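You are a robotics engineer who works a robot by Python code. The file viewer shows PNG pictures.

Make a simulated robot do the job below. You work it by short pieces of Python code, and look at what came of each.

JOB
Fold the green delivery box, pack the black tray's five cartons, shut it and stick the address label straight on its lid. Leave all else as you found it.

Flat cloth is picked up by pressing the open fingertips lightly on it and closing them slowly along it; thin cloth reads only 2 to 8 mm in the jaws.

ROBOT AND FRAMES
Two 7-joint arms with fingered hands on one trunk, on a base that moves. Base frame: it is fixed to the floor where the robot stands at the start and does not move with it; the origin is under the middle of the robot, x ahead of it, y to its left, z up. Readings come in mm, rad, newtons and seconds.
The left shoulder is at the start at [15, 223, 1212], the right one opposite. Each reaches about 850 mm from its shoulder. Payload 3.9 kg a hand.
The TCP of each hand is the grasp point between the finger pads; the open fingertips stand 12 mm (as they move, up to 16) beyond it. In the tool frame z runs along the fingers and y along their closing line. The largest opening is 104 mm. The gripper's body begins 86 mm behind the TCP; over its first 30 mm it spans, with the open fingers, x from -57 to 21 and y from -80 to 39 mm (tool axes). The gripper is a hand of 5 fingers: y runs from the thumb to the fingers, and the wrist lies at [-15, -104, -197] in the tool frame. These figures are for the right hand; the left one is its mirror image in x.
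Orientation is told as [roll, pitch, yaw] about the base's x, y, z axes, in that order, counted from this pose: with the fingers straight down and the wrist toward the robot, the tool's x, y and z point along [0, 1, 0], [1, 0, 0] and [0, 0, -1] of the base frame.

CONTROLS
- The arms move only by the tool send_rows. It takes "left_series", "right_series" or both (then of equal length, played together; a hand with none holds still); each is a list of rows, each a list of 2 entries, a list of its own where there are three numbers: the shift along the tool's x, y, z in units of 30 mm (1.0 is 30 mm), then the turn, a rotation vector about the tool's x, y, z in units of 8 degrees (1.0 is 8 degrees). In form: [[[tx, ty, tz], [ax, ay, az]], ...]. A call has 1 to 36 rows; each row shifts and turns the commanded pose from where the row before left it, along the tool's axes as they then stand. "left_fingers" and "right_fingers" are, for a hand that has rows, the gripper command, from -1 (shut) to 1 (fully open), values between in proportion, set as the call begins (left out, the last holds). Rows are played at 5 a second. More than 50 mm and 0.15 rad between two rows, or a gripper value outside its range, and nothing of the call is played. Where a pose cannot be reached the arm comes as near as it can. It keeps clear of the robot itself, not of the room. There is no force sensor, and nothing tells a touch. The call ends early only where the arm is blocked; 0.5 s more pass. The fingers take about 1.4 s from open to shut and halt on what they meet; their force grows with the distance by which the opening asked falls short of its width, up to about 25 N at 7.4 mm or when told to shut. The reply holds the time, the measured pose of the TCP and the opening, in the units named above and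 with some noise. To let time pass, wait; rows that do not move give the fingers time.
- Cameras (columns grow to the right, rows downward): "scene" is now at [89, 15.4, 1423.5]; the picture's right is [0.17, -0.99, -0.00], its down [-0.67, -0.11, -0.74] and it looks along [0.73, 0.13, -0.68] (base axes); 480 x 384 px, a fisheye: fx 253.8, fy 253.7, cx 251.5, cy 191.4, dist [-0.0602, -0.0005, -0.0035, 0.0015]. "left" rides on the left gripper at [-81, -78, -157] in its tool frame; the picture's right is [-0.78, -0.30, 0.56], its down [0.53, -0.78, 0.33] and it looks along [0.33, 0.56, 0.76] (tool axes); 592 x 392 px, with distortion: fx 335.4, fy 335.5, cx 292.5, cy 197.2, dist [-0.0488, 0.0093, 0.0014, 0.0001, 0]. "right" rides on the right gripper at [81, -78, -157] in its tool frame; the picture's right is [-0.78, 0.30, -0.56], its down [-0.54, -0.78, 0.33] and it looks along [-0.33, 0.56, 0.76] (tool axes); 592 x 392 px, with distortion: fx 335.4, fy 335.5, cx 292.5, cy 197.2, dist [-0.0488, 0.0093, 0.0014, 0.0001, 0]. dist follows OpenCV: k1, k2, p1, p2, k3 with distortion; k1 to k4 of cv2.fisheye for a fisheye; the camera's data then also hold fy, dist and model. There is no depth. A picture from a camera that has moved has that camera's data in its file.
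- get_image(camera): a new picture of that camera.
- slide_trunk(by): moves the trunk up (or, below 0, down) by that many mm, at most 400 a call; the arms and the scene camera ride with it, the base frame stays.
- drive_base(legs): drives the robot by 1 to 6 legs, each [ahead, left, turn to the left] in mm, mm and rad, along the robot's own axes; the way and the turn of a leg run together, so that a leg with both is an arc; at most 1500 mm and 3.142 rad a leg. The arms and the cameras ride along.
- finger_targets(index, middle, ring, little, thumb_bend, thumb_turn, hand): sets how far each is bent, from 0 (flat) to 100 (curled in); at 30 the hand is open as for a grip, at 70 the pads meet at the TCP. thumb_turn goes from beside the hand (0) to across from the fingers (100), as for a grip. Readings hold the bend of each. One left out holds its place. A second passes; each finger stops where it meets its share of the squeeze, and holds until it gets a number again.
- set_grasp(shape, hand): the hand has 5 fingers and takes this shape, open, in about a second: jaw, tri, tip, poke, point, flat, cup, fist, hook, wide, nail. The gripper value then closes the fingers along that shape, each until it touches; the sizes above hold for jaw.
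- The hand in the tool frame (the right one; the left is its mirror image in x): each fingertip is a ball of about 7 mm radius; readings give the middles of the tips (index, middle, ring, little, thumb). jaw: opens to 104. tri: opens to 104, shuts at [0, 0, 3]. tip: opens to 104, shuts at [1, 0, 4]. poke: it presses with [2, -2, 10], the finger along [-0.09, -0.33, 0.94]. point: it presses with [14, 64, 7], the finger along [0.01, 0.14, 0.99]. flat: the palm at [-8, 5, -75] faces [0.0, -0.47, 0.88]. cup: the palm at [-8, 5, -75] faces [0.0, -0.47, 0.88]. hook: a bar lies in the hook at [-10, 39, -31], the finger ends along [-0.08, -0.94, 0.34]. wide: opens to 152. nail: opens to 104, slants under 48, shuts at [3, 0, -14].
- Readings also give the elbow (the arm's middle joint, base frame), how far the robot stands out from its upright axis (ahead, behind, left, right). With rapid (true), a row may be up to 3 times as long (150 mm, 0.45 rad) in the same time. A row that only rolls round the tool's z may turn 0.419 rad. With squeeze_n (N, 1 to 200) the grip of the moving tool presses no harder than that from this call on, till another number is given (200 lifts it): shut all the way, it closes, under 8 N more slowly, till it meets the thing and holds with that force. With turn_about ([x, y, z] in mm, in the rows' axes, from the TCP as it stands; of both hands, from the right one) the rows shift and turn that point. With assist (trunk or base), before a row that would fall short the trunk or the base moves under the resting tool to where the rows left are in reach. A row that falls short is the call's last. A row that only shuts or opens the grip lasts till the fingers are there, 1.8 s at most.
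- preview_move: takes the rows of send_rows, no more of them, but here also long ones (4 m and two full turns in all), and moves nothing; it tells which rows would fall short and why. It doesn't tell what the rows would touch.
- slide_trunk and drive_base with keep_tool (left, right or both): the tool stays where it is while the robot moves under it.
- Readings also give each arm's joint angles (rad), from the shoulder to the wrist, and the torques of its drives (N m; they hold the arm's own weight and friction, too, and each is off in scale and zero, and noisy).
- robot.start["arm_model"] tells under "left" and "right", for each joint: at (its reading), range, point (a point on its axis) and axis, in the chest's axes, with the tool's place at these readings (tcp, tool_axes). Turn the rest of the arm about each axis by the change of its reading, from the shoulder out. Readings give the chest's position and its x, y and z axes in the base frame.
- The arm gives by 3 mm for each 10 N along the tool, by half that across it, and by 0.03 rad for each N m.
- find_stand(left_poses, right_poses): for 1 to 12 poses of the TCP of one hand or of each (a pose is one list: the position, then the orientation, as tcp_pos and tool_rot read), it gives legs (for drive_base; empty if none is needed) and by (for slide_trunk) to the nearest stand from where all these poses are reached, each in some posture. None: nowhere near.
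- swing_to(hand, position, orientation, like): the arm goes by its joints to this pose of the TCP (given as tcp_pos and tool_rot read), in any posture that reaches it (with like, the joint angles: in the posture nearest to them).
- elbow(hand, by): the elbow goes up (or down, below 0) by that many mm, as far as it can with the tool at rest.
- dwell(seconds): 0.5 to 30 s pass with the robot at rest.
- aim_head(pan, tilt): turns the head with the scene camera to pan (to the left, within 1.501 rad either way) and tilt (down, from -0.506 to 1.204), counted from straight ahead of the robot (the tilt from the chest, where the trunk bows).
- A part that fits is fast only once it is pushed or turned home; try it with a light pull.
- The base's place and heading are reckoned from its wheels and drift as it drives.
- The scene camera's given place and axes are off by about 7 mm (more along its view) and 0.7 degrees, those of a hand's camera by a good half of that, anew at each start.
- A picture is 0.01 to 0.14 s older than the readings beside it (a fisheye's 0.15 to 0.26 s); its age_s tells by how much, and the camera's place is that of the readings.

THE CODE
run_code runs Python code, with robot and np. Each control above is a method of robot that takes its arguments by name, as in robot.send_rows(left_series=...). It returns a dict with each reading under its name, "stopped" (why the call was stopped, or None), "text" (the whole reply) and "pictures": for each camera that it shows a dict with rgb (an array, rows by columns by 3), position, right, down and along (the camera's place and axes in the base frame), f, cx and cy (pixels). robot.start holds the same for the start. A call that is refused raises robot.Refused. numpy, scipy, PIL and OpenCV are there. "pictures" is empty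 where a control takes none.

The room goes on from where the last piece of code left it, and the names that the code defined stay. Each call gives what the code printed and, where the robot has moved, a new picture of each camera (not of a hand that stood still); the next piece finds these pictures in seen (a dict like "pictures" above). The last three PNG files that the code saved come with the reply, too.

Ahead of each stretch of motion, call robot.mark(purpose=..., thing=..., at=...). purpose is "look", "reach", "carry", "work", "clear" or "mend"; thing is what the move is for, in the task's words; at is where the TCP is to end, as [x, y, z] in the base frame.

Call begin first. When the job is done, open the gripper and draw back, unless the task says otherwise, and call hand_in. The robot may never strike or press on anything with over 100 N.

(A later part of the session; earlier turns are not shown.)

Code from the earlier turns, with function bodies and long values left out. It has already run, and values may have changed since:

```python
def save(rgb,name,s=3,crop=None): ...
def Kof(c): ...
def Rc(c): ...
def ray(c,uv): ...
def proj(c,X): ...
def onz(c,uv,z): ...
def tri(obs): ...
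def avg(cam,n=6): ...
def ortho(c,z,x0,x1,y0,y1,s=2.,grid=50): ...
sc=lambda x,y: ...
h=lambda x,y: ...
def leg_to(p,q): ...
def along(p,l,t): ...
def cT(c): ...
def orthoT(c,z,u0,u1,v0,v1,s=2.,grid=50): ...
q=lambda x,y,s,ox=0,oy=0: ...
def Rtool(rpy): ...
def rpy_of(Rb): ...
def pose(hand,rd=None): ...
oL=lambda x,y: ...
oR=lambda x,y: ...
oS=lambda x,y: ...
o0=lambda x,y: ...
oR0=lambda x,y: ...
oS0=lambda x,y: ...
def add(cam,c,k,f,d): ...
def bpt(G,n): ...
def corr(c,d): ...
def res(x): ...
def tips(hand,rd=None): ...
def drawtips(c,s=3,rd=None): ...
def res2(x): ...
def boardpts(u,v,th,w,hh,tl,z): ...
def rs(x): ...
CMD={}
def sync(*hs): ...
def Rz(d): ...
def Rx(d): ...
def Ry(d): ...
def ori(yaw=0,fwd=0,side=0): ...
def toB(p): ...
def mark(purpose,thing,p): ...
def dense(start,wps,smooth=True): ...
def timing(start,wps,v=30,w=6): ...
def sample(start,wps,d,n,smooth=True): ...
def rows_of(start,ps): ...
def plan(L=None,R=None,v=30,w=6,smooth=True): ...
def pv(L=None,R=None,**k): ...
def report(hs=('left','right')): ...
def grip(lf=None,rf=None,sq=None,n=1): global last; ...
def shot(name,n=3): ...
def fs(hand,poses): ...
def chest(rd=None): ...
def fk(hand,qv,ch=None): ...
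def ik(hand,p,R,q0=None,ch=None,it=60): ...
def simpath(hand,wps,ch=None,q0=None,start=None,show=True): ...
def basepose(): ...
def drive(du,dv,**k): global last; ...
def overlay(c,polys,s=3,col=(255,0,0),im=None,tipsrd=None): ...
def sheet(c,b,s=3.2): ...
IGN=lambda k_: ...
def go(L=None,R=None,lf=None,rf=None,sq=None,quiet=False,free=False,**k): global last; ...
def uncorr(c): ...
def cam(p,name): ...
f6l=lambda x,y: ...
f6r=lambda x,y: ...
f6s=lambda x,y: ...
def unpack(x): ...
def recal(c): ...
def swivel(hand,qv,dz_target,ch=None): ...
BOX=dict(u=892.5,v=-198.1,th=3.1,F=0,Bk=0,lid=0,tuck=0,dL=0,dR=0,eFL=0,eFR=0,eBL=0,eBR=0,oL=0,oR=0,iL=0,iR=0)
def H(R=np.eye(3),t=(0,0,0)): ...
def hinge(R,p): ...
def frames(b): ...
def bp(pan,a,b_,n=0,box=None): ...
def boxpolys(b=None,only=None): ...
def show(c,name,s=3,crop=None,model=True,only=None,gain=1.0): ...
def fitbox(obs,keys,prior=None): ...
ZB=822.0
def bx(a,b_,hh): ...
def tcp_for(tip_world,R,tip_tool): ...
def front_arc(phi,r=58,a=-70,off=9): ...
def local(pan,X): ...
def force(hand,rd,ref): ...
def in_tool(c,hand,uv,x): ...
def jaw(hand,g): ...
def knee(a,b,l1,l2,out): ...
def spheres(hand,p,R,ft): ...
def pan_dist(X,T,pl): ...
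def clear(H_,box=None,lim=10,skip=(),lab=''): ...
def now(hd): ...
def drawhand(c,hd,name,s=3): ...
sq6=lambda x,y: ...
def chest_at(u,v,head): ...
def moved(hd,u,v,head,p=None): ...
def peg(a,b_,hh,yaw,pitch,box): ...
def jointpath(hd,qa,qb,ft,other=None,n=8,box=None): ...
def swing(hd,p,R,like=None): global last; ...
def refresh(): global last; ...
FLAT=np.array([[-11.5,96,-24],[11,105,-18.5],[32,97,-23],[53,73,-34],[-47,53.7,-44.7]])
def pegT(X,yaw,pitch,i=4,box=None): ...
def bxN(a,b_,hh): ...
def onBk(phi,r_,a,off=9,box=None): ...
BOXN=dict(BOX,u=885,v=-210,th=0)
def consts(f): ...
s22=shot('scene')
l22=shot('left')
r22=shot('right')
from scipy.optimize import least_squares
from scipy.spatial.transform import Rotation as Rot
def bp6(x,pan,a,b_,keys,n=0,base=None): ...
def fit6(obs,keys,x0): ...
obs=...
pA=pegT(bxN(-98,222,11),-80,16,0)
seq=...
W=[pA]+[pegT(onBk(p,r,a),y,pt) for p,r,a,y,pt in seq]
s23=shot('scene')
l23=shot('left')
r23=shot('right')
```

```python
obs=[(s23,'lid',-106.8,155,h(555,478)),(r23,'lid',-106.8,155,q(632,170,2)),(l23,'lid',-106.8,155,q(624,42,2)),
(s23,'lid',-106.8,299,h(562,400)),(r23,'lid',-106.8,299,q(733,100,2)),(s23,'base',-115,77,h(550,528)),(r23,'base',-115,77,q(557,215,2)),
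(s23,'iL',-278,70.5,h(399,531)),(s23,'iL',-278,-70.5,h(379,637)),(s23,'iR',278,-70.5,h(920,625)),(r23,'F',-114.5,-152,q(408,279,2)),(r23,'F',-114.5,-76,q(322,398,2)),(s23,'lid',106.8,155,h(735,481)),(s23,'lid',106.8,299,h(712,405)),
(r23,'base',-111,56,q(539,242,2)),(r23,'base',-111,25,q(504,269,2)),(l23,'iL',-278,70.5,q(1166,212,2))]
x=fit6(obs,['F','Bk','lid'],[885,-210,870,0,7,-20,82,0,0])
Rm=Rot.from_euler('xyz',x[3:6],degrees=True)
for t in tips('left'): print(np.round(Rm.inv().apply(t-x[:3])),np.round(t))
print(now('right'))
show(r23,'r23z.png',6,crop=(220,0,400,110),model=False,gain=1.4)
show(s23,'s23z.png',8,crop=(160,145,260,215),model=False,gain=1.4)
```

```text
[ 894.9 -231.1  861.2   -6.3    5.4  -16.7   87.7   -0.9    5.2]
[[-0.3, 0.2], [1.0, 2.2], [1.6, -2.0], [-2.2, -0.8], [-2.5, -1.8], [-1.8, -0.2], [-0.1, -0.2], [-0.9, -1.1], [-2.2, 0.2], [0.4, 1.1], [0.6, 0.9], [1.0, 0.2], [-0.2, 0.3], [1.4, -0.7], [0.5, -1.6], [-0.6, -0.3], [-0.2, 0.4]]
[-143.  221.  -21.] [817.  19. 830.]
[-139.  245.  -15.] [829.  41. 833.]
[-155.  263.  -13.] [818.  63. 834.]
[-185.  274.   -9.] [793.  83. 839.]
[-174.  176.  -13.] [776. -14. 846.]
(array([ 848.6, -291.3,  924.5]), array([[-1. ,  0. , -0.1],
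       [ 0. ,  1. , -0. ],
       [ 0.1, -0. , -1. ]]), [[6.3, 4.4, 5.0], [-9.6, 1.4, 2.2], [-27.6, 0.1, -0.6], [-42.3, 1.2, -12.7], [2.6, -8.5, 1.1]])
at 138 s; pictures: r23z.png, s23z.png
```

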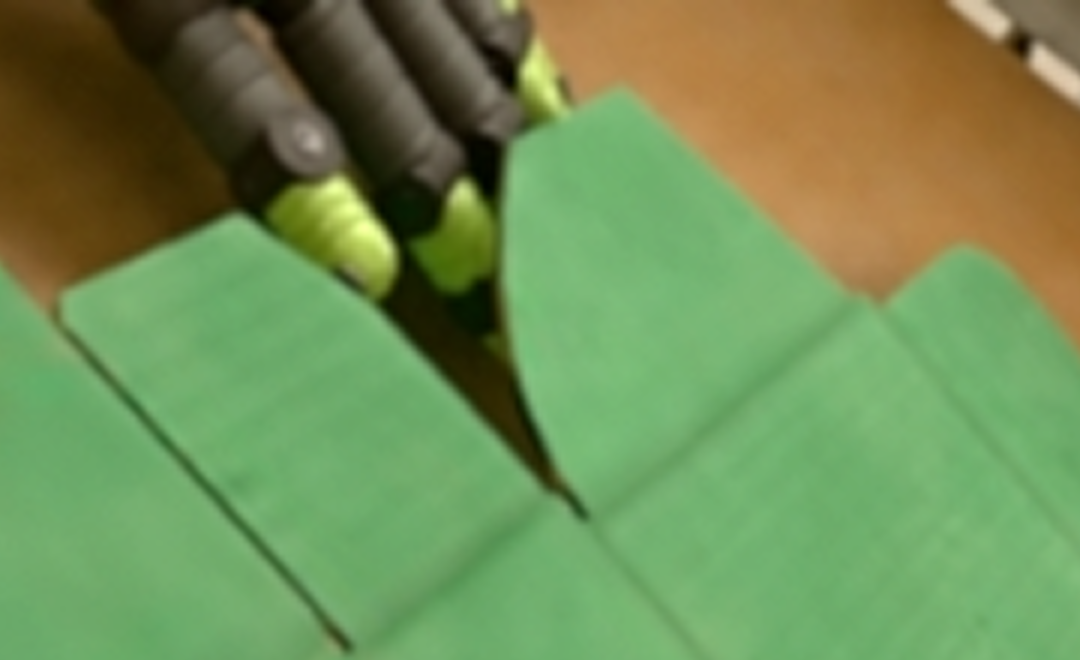

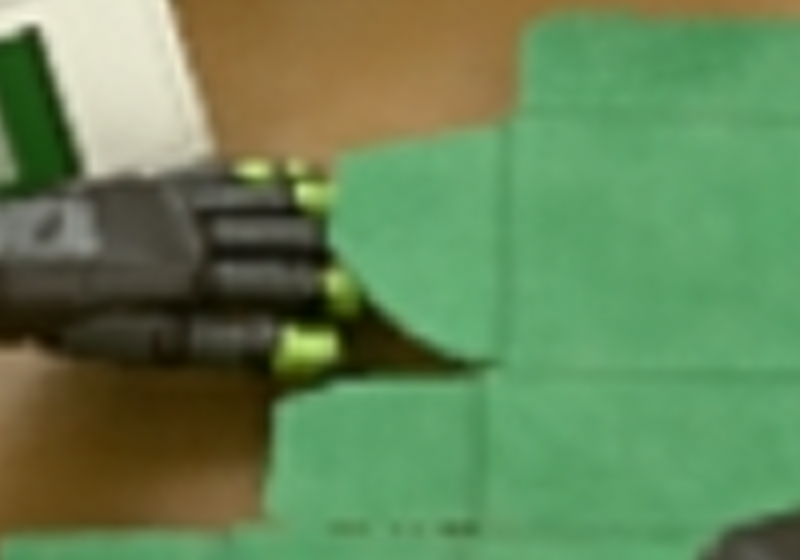

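```python
pL,RL=CMD['left'][0].copy(),CMD['left'][1].copy()
mark('carry','green delivery box blank',[858,-283,900])
go(L=[(pL+[-6,0,14],RL),(pL+[-24,4,20],RL)],R=[(np.array([852,-289,920]),ori(6,0,6)),(np.array([858,-283,900]),ori(12,3,3))],v=8,w=3)
s24=shot('scene'); l24=shot('left'); r24=shot('right')
save(s24['rgb'],'s24.png',2.5); save(l24['rgb'],'l24.png',2); save(r24['rgb'],'r24.png',2)
```

```text
left at [706.2  29.2 803.3] err [ 0.5 -0.1 -0.2] rot err [ 0.  -0.2  0.2] w 0.0 elbow [ 470.4 -252.2 1023.5] tq [18.1, 5.16, 3.56, 4.49, 1.02, 0.13, 0.06]
right at [ 859.1 -281.1  898.6] err [ 1.1  1.9 -1.4] rot err [ 0.  -0.  -0.2] w 0.2 elbow [1187.3 -478.6 1151.4] tq [17.8, 0.26, 7.97, 3.1, -0.76, 0.23, -0.14]
at 140 s; pictures: scene, right, left, s24.png, l24.png, r24.png
```

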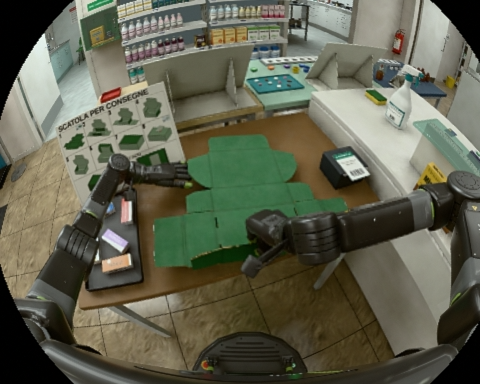

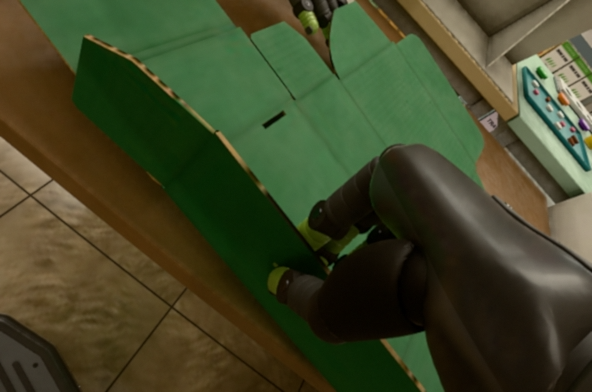

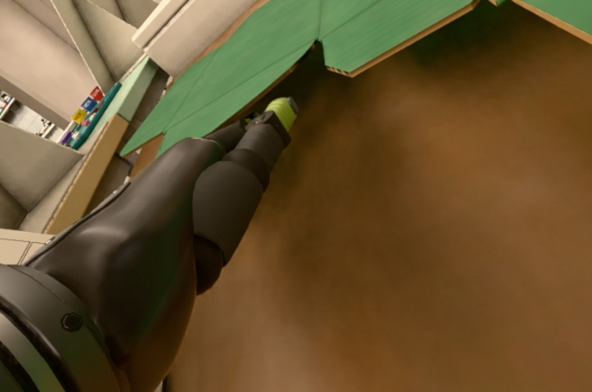

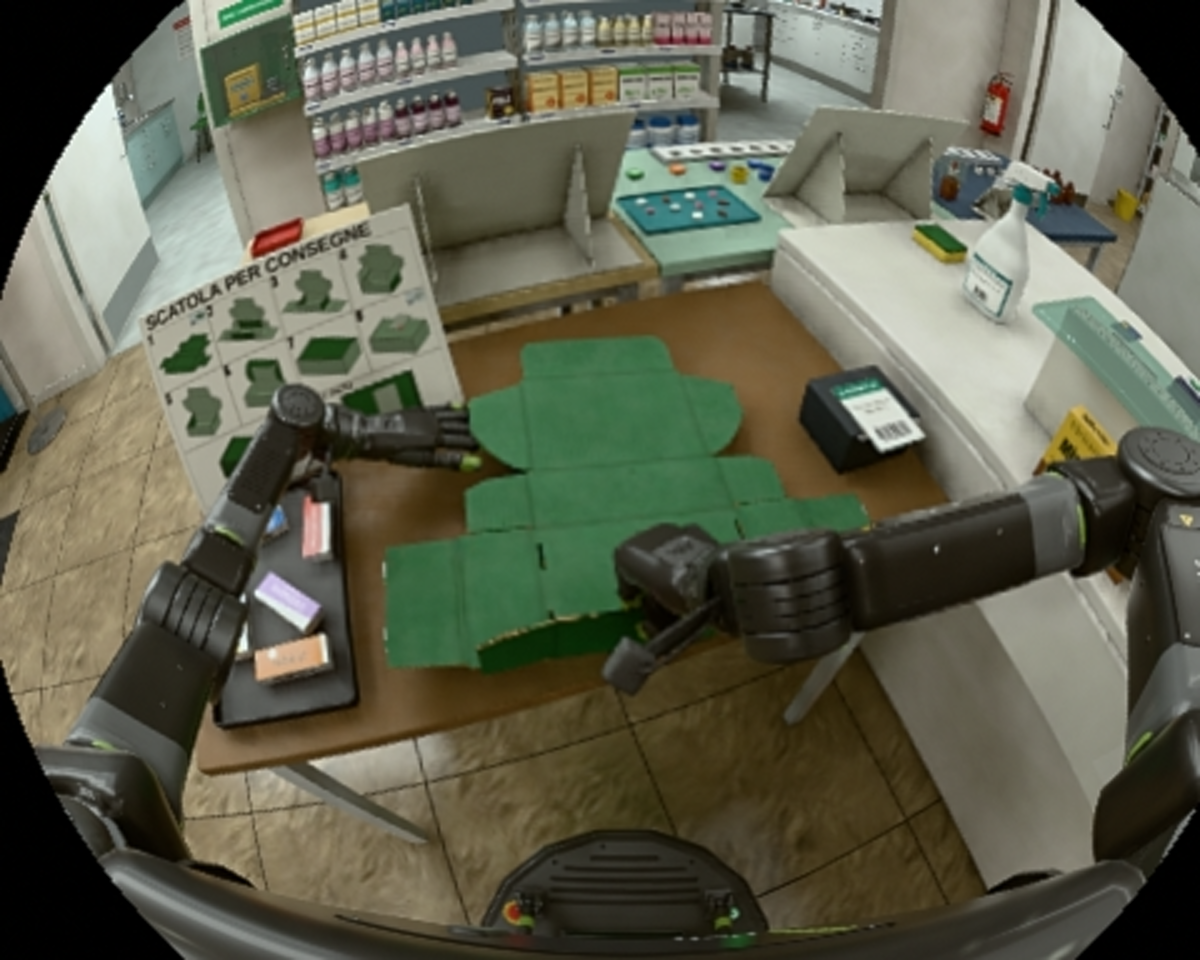

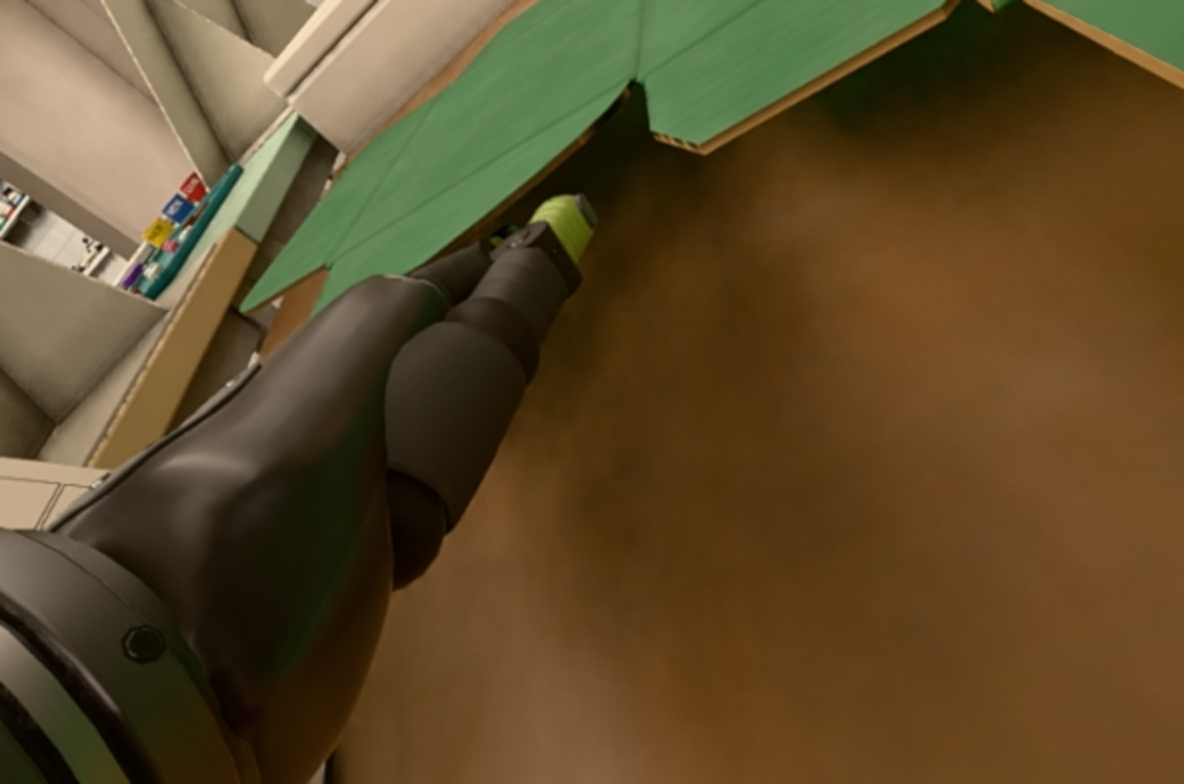

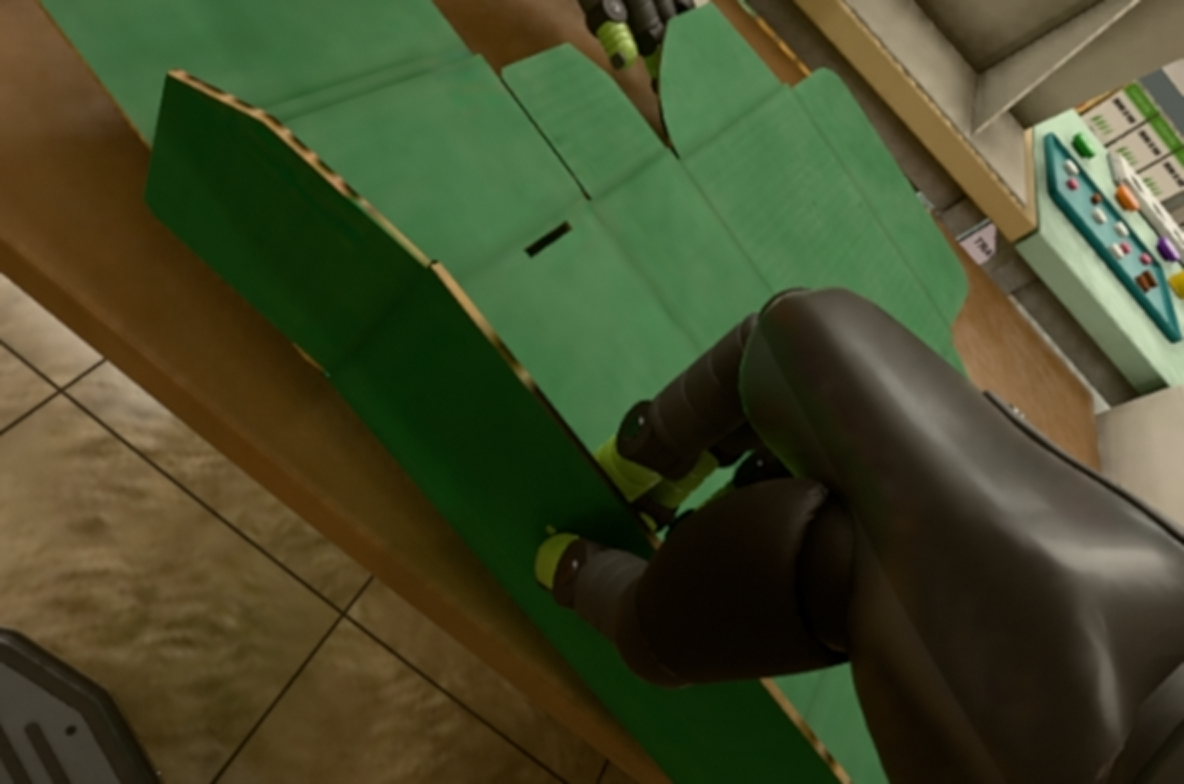

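```python
mark('carry','green delivery box blank',[858,-283,872])
go(R=[(np.array([858,-284,872]),ori(10,7,0))],v=9,w=3)
s25=shot('scene'); l25=shot('left'); r25=shot('right')
save(s25['rgb'],'s25.png',2.5); save(l25['rgb'],'l25.png',2); save(r25['rgb'],'r25.png',2)
```

```text
right at [ 859.4 -281.   872.5] err [1.4 3.  0.5] rot err [ 0.   0.1 -0.2] w 0.2 elbow [1182.5 -479.2 1122.6] tq [15.87, 0.47, 6.23, 2.69, -0.41, -0.11, -0.21]
at 142 s; pictures: scene, right, s25.png, l25.png, r25.png
```

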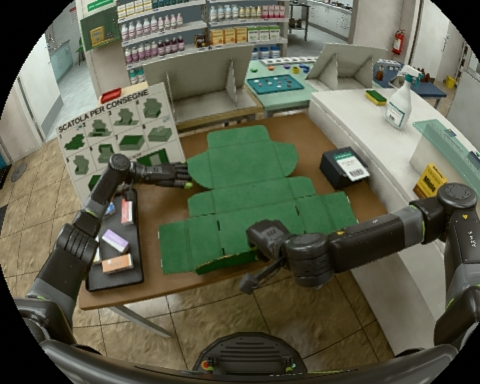

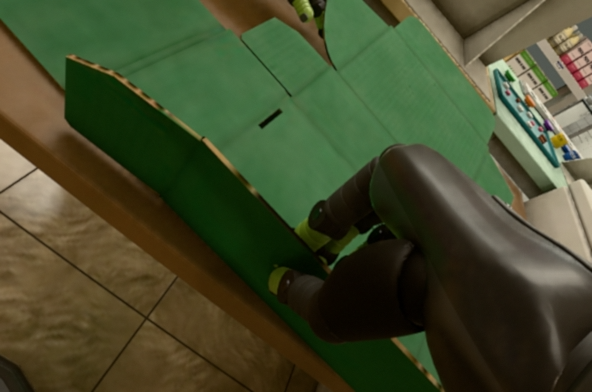

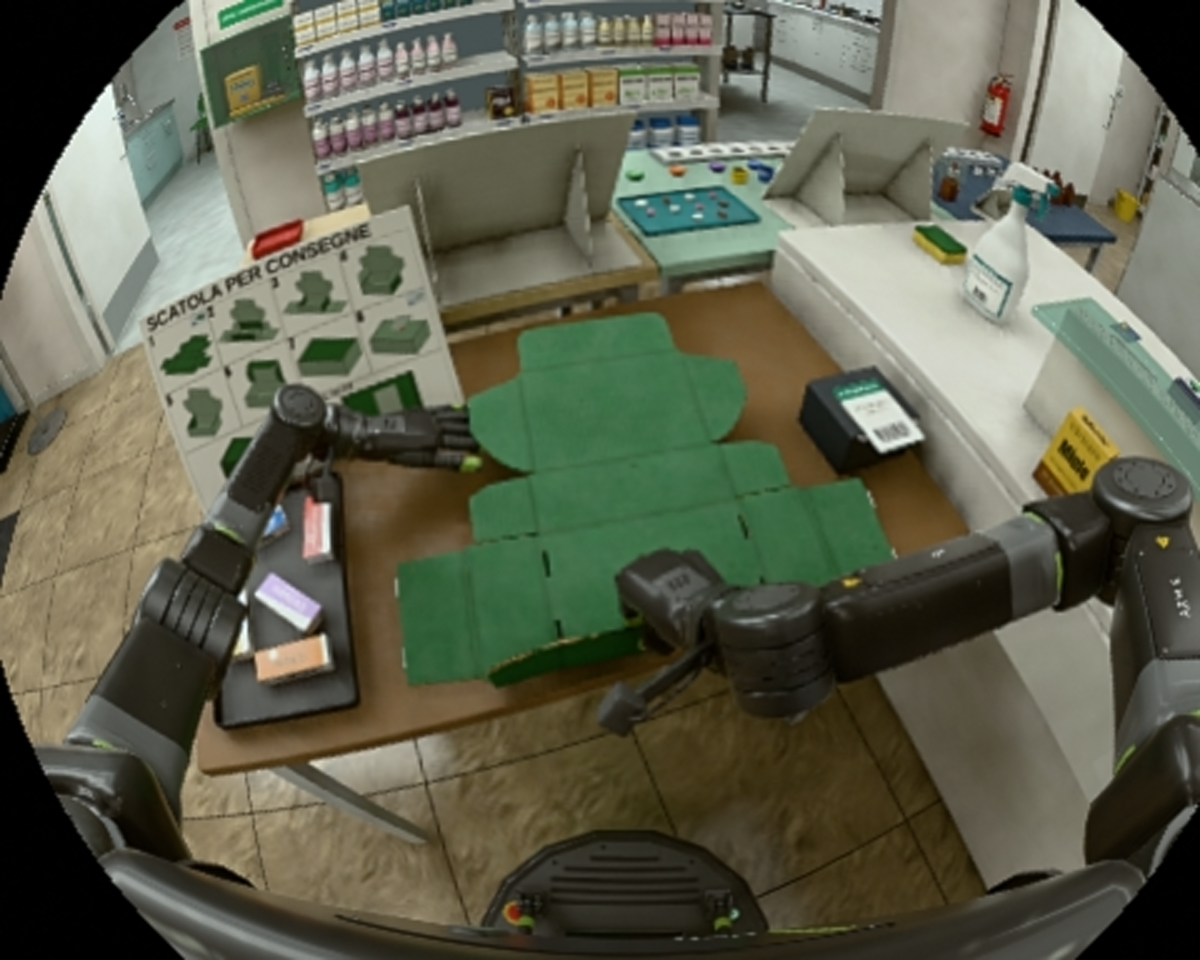

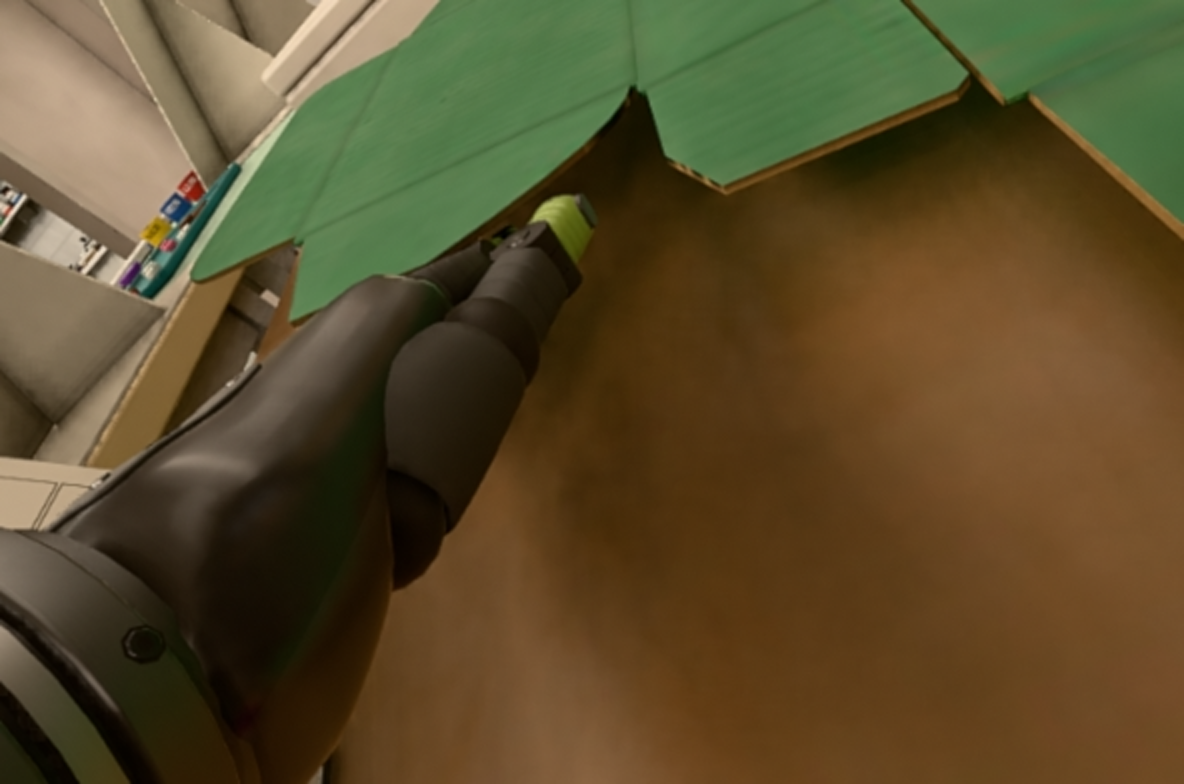

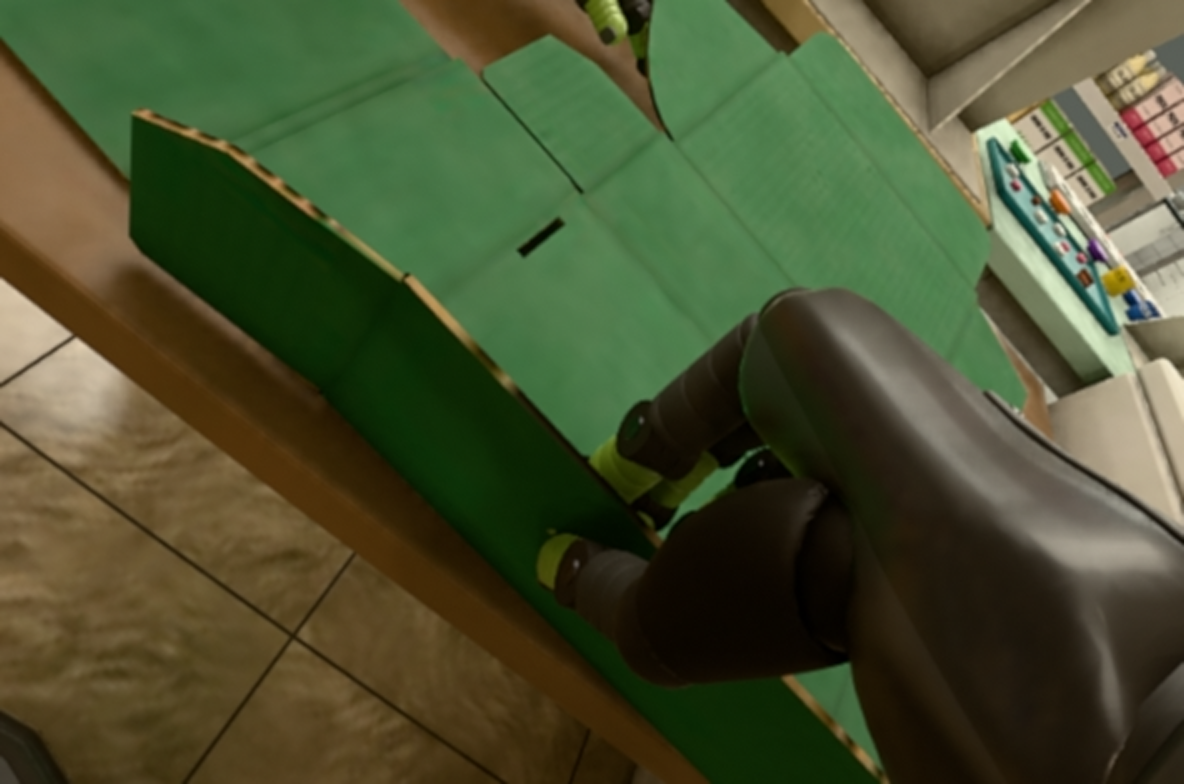

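```python
obs=[(s25,'lid',-106.8,155,h(531,472)),(r25,'lid',-106.8,155,q(672,139,2)),(l25,'lid',-106.8,155,q(634,88,2)),
(s25,'lid',-106.8,299,h(521,376)),(r25,'lid',-106.8,299,q(785,53,2)),(l25,'lid',-106.8,299,q(298,243,2)),(s25,'base',-115,77,h(540,533)),(r25,'base',-115,77,q(582,193,2)),
(s25,'iL',-278,70.5,h(399,564)),(s25,'iL',-278,-70.5,h(409,685)),(s25,'iR',278,70.5,h(861,478)),(r25,'F',-114.5,-152,q(407,276,2)),(r25,'F',-114.5,-76,q(322,396,2)),(s25,'lid',106.8,155,h(715,443)),(s25,'lid',106.8,299,h(678,353)),
(r25,'base',-111,56,q(562,221,2)),(r25,'base',-111,25,q(521,253,2)),(s25,'base',111,40,h(743,526)),(s25,'base',-111,40,h(547,563))]
x=fit6(obs,['F','Bk','lid'],[885,-210,830,0,0,-7,82,10,0])
Rm=Rot.from_euler('xyz',x[3:6],degrees=True)
for t in tips('left'): print(np.round(Rm.inv().apply(t-x[:3])),np.round(t))
```

```text
[ 899.  -204.9  829.6   11.9   -0.7   -7.6   98.7   -1.2    2. ]
[[0.5, 0.2], [1.1, 1.4], [-0.4, -0.1], [-1.4, -0.3], [-1.5, 0.9], [0.0, -1.1], [-2.0, 0.3], [0.3, -0.2], [-1.8, -0.4], [-1.0, 0.4], [-0.6, 0.0], [-0.3, -0.4], [1.5, 0.7], [-2.0, -0.2], [0.6, -0.8], [0.0, -0.4], [-1.1, 0.8], [-0.7, 0.3], [-1.2, 0.4]]
[-137.  211.  -23.] [791.  22. 849.]
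[-130.  234.  -29.] [801.  45. 847.]
[-142.  255.  -28.] [792.  67. 853.]
[-169.  271.  -26.] [767.  86. 858.]
[-173.  177.    1.] [750. -10. 865.]
at 142 s; pictures: none, as the robot has not moved
```

```python
BOXN.update(u=899.2,v=-203.3,th=-7.6,Bk=18)
BOX.update(BOXN)
p0,R0=CMD['right'][0].copy(),CMD['right'][1].copy()
pp=bx(-5,-33,0)
Rp=ori(-2,0,0)
print(pp)
clear({'right':(np.array([pp[0],pp[1],835]),Rp,jaw('right',-1))},lim=12)
mark('clear','front wall of the box',p0+[0,0,50])
go(R=[(p0+[0,0,2],R0)],rf=-0.55,quiet=True)
go(R=[(p0+[0,-4,20],R0),(p0+[2,-4,48],ori(8,5,0))],v=20,quiet=True)
mark('work','hold the box floor down',[pp[0],pp[1],826])
go(R=[(np.array([pp[0]-8,pp[1]-8,920]),ori(3,2,0)),(np.array([pp[0],pp[1],890]),Rp),(np.array([pp[0],pp[1],850]),Rp),(np.array([pp[0],pp[1],826]),Rp,8)],rf=-1,v=18)
s26=shot('scene'); l26=shot('left'); r26=shot('right')
save(s26['rgb'],'s26.png',2.5); save(l26['rgb'],'l26.png',2); save(r26['rgb'],'r26.png',2)
```

```text
[ 889.9 -235.3  822. ]
 r.Itip-base 2; r.Tp-F 11; r.Itip-table 4
right at [ 886.7 -233.4  841.5] err [-3.1  2.  15.5] rot err [-0.   0.8  0.1] w 5.4 elbow [1167.7 -460.9 1121.4] tq [5.89, 3.12, -3.44, -3.19, -0.06, -0.53, -0.55]
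at 147 s; pictures: scene, right, s26.png, l26.png, r26.png
```

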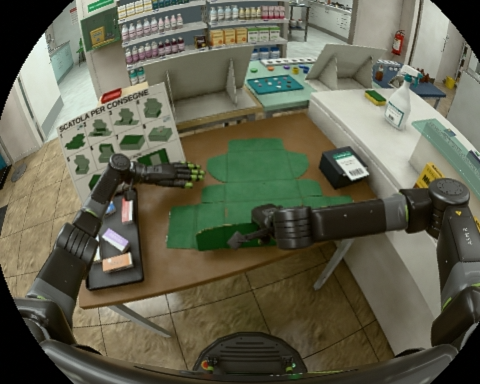

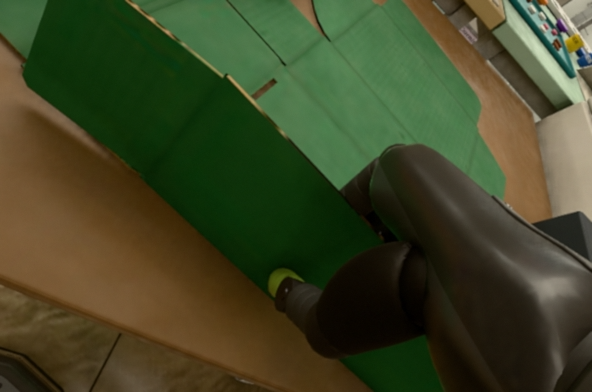

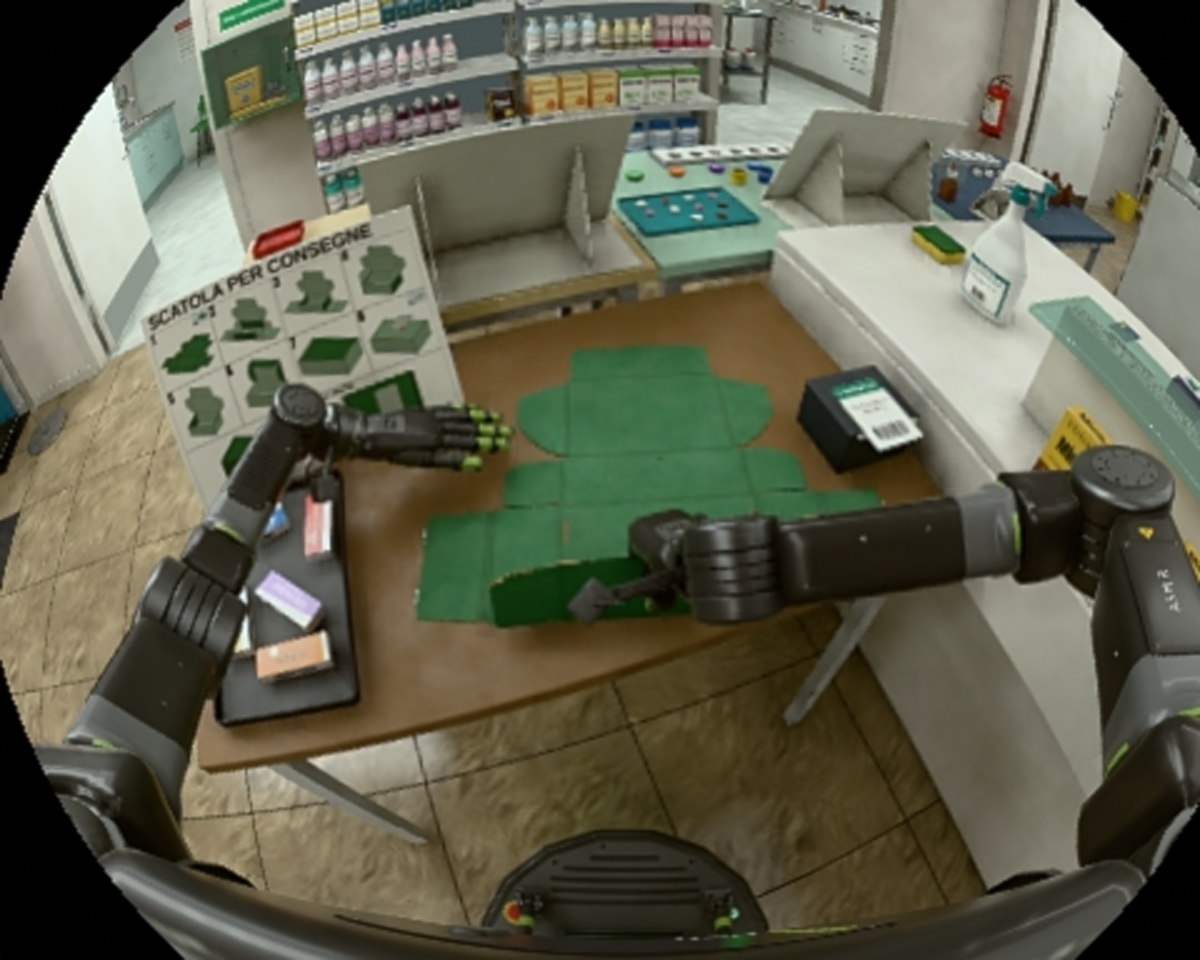

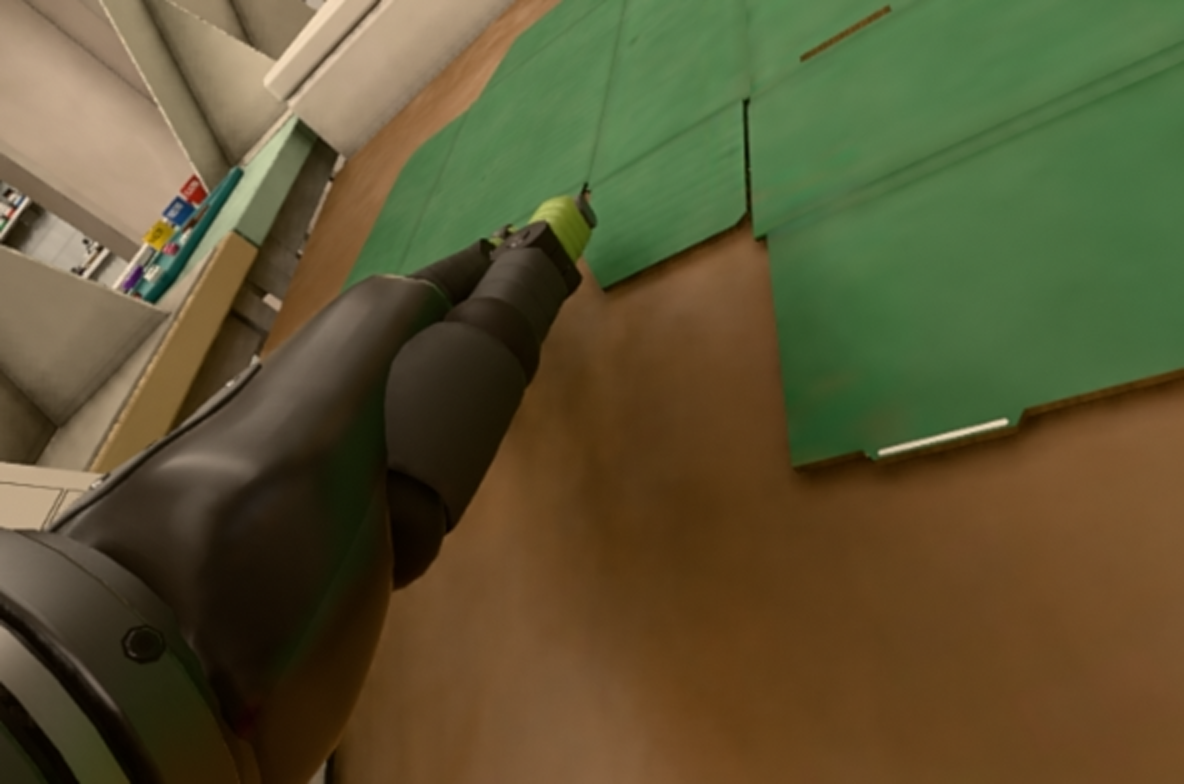

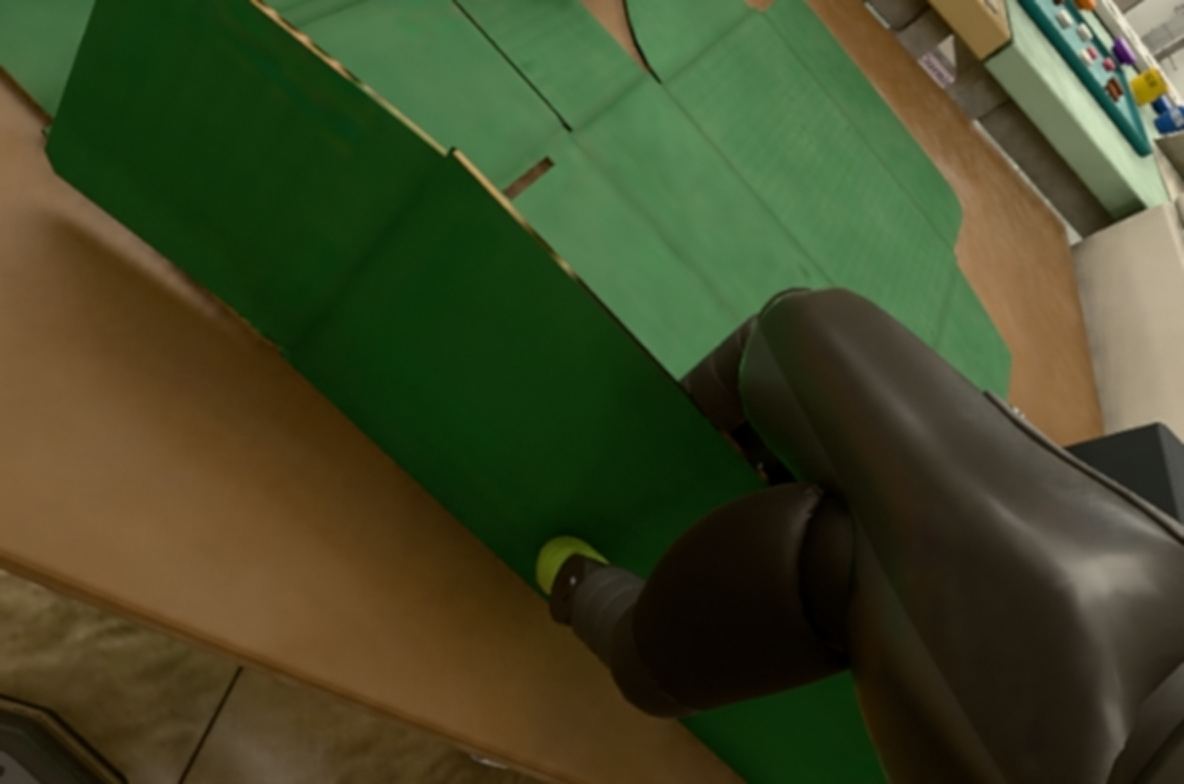

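```python
pR,RR=pose('right')
mark('mend','front wall of the box',pR+[0,0,2])
go(R=[(np.array([887,-235,843.5]),ori(-2,0,0))],v=12)
obs=[(s26,'lid',-106.8,155,h(563,457)),(r26,'lid',-106.8,155,q(661,81,2)),(l26,'lid',-106.8,155,q(587,185,2)),
(s26,'lid',-106.8,299,h(570,384)),(s26,'base',-115,77,h(560,505)),(r26,'base',-115,77,q(570,129,2)),(l26,'base',-115,77,q(746,100,2)),
(s26,'iL',-278,70.5,h(428,518)),(s26,'iL',-278,-70.5,h(419,620)),(s26,'iR',278,70.5,h(878,492)),(r26,'F',-114.5,-152,q(453,149,2)),(r26,'F',-114.5,-76,q(286,355,2)),(s26,'lid',106.8,155,h(738,448)),(s26,'lid',106.8,299,h(714,380)),
(r26,'base',-111,56,q(550,161,2)),(l26,'base',-111,56,q(802,58,2)),(l26,'base',-111,25,q(890,9,2)),(l26,'iL',-278,70.5,q(793,466,2))]
x=fit6(obs,['F','Bk','lid'],[930,-165,822,0,0,-15,82,0,0])
print(now('right'))
```

```text
right at [ 887.3 -232.5  844. ] err [0.3 2.5 0.5] rot err [0.1 0.2 0. ] w 2.9 elbow [1165.6 -458.9 1119.8] tq [17.27, 0.12, 7.07, 1.74, -0.67, -0.2, 0.04]
[ 923.8 -178.2  822.1    0.3    0.4  -15.6  111.    -0.6   -1.5]
[[1.3, 0.0], [-0.8, 1.4], [0.0, -2.1], [-1.8, 0.5], [0.0, 0.4], [-0.5, 0.9], [0.9, -2.3], [-0.9, -0.5], [-2.6, 0.3], [-1.5, -0.2], [0.3, 0.7], [0.6, -0.3], [-1.6, 0.4], [0.1, -0.3], [-0.4, -0.8], [-0.8, 0.6], [-1.2, 0.0], [-0.2, 1.5]]
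(array([ 887.3, -232.5,  844. ]), array([[-1.,  0., -0.],
       [ 0.,  1.,  0.],
       [ 0.,  0., -1.]]), [[3.4, 4.3, 3.0], [-11.3, 1.2, 3.0], [-27.6, -1.7, 0.4], [-41.5, -0.2, -11.8], [3.3, -7.7, 0.5]])
at 148 s; pictures: scene, left
```

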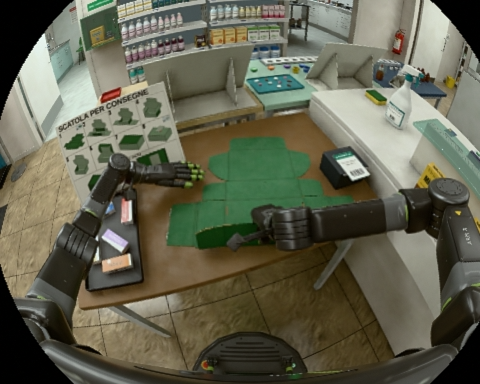

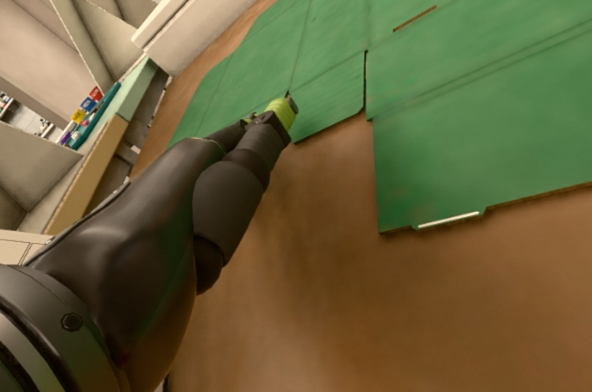

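```python
WR=[(np.array([886,-240,885]),ori(-1,8,7)),(np.array([880,-258,918]),ori(2,14,13))]
simpath('right',WR+[(np.array([869,-275,918]),ori(9,15,13)),(np.array([869,-275,846]),ori(9,12,0))])
BOXN.update(u=895,v=-205,th=-5)
pA=pegT(bxN(-98,222,11),-82,16,0); print(pA[0],CMD['left'][0])
```

```text
right [ 886. -240.  885.] err 0/0 worst 0 elbow [1193. -492. 1125.] wrist [ 923. -371. 1063.] q [1.28, 0.65, -1.77, 2.15, 0.36, -1.1, 1.53]
right [ 880. -258.  918.] err 0/0 worst 0 elbow [1215. -527. 1129.] wrist [ 944. -403. 1076.] q [1.27, 0.78, -1.75, 2.28, 0.25, -0.98, 1.56]
right [ 869. -275.  918.] err 0/0 worst 0 elbow [1221. -537. 1133.] wrist [ 951. -414. 1073.] q [1.27, 0.82, -1.78, 2.31, 0.24, -0.88, 1.49]
right [ 869. -275.  846.] err 0/0 worst 0 elbow [1187. -501. 1093.] wrist [ 906. -414. 1017.] q [1.16, 0.64, -1.86, 2.2, 0.08, -1.13, 1.47]
[730.6  31.7 783.5] [705.6  29.3 803.5]
at 148 s; pictures: none, as the robot has not moved
```

```python
mark('mend','green delivery box blank',WR[-1][0])
go(R=WR,L=[(np.array([700,31,786]),pA[1])],v=14,w=3.5)
s27=shot('scene'); l27=shot('left'); r27=shot('right')
save(s27['rgb'],'s27.png',2.5); save(l27['rgb'],'l27.png',2); save(r27['rgb'],'r27.png',2)
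```

```text
left at [700.   31.  787.8] err [ 0.  -0.   1.8] rot err [-0.2 -0.1  0.2] w 0.0 elbow [ 475.5 -248.1 1024.8] tq [17.12, 5.62, 2.92, 4.12, 0.89, 0.04, 0.12]
right at [ 880.  -255.5  919.3] err [-0.   2.5  1.3] rot err [-0.1 -0.2 -0.3] w 3.4 elbow [1214.4 -528.5 1127.4] tq [16.19, 1.23, 8.84, 2.73, -1.0, 0.24, 0.04]
at 150 s; pictures: scene, right, left, s27.png, l27.png, r27.png
```

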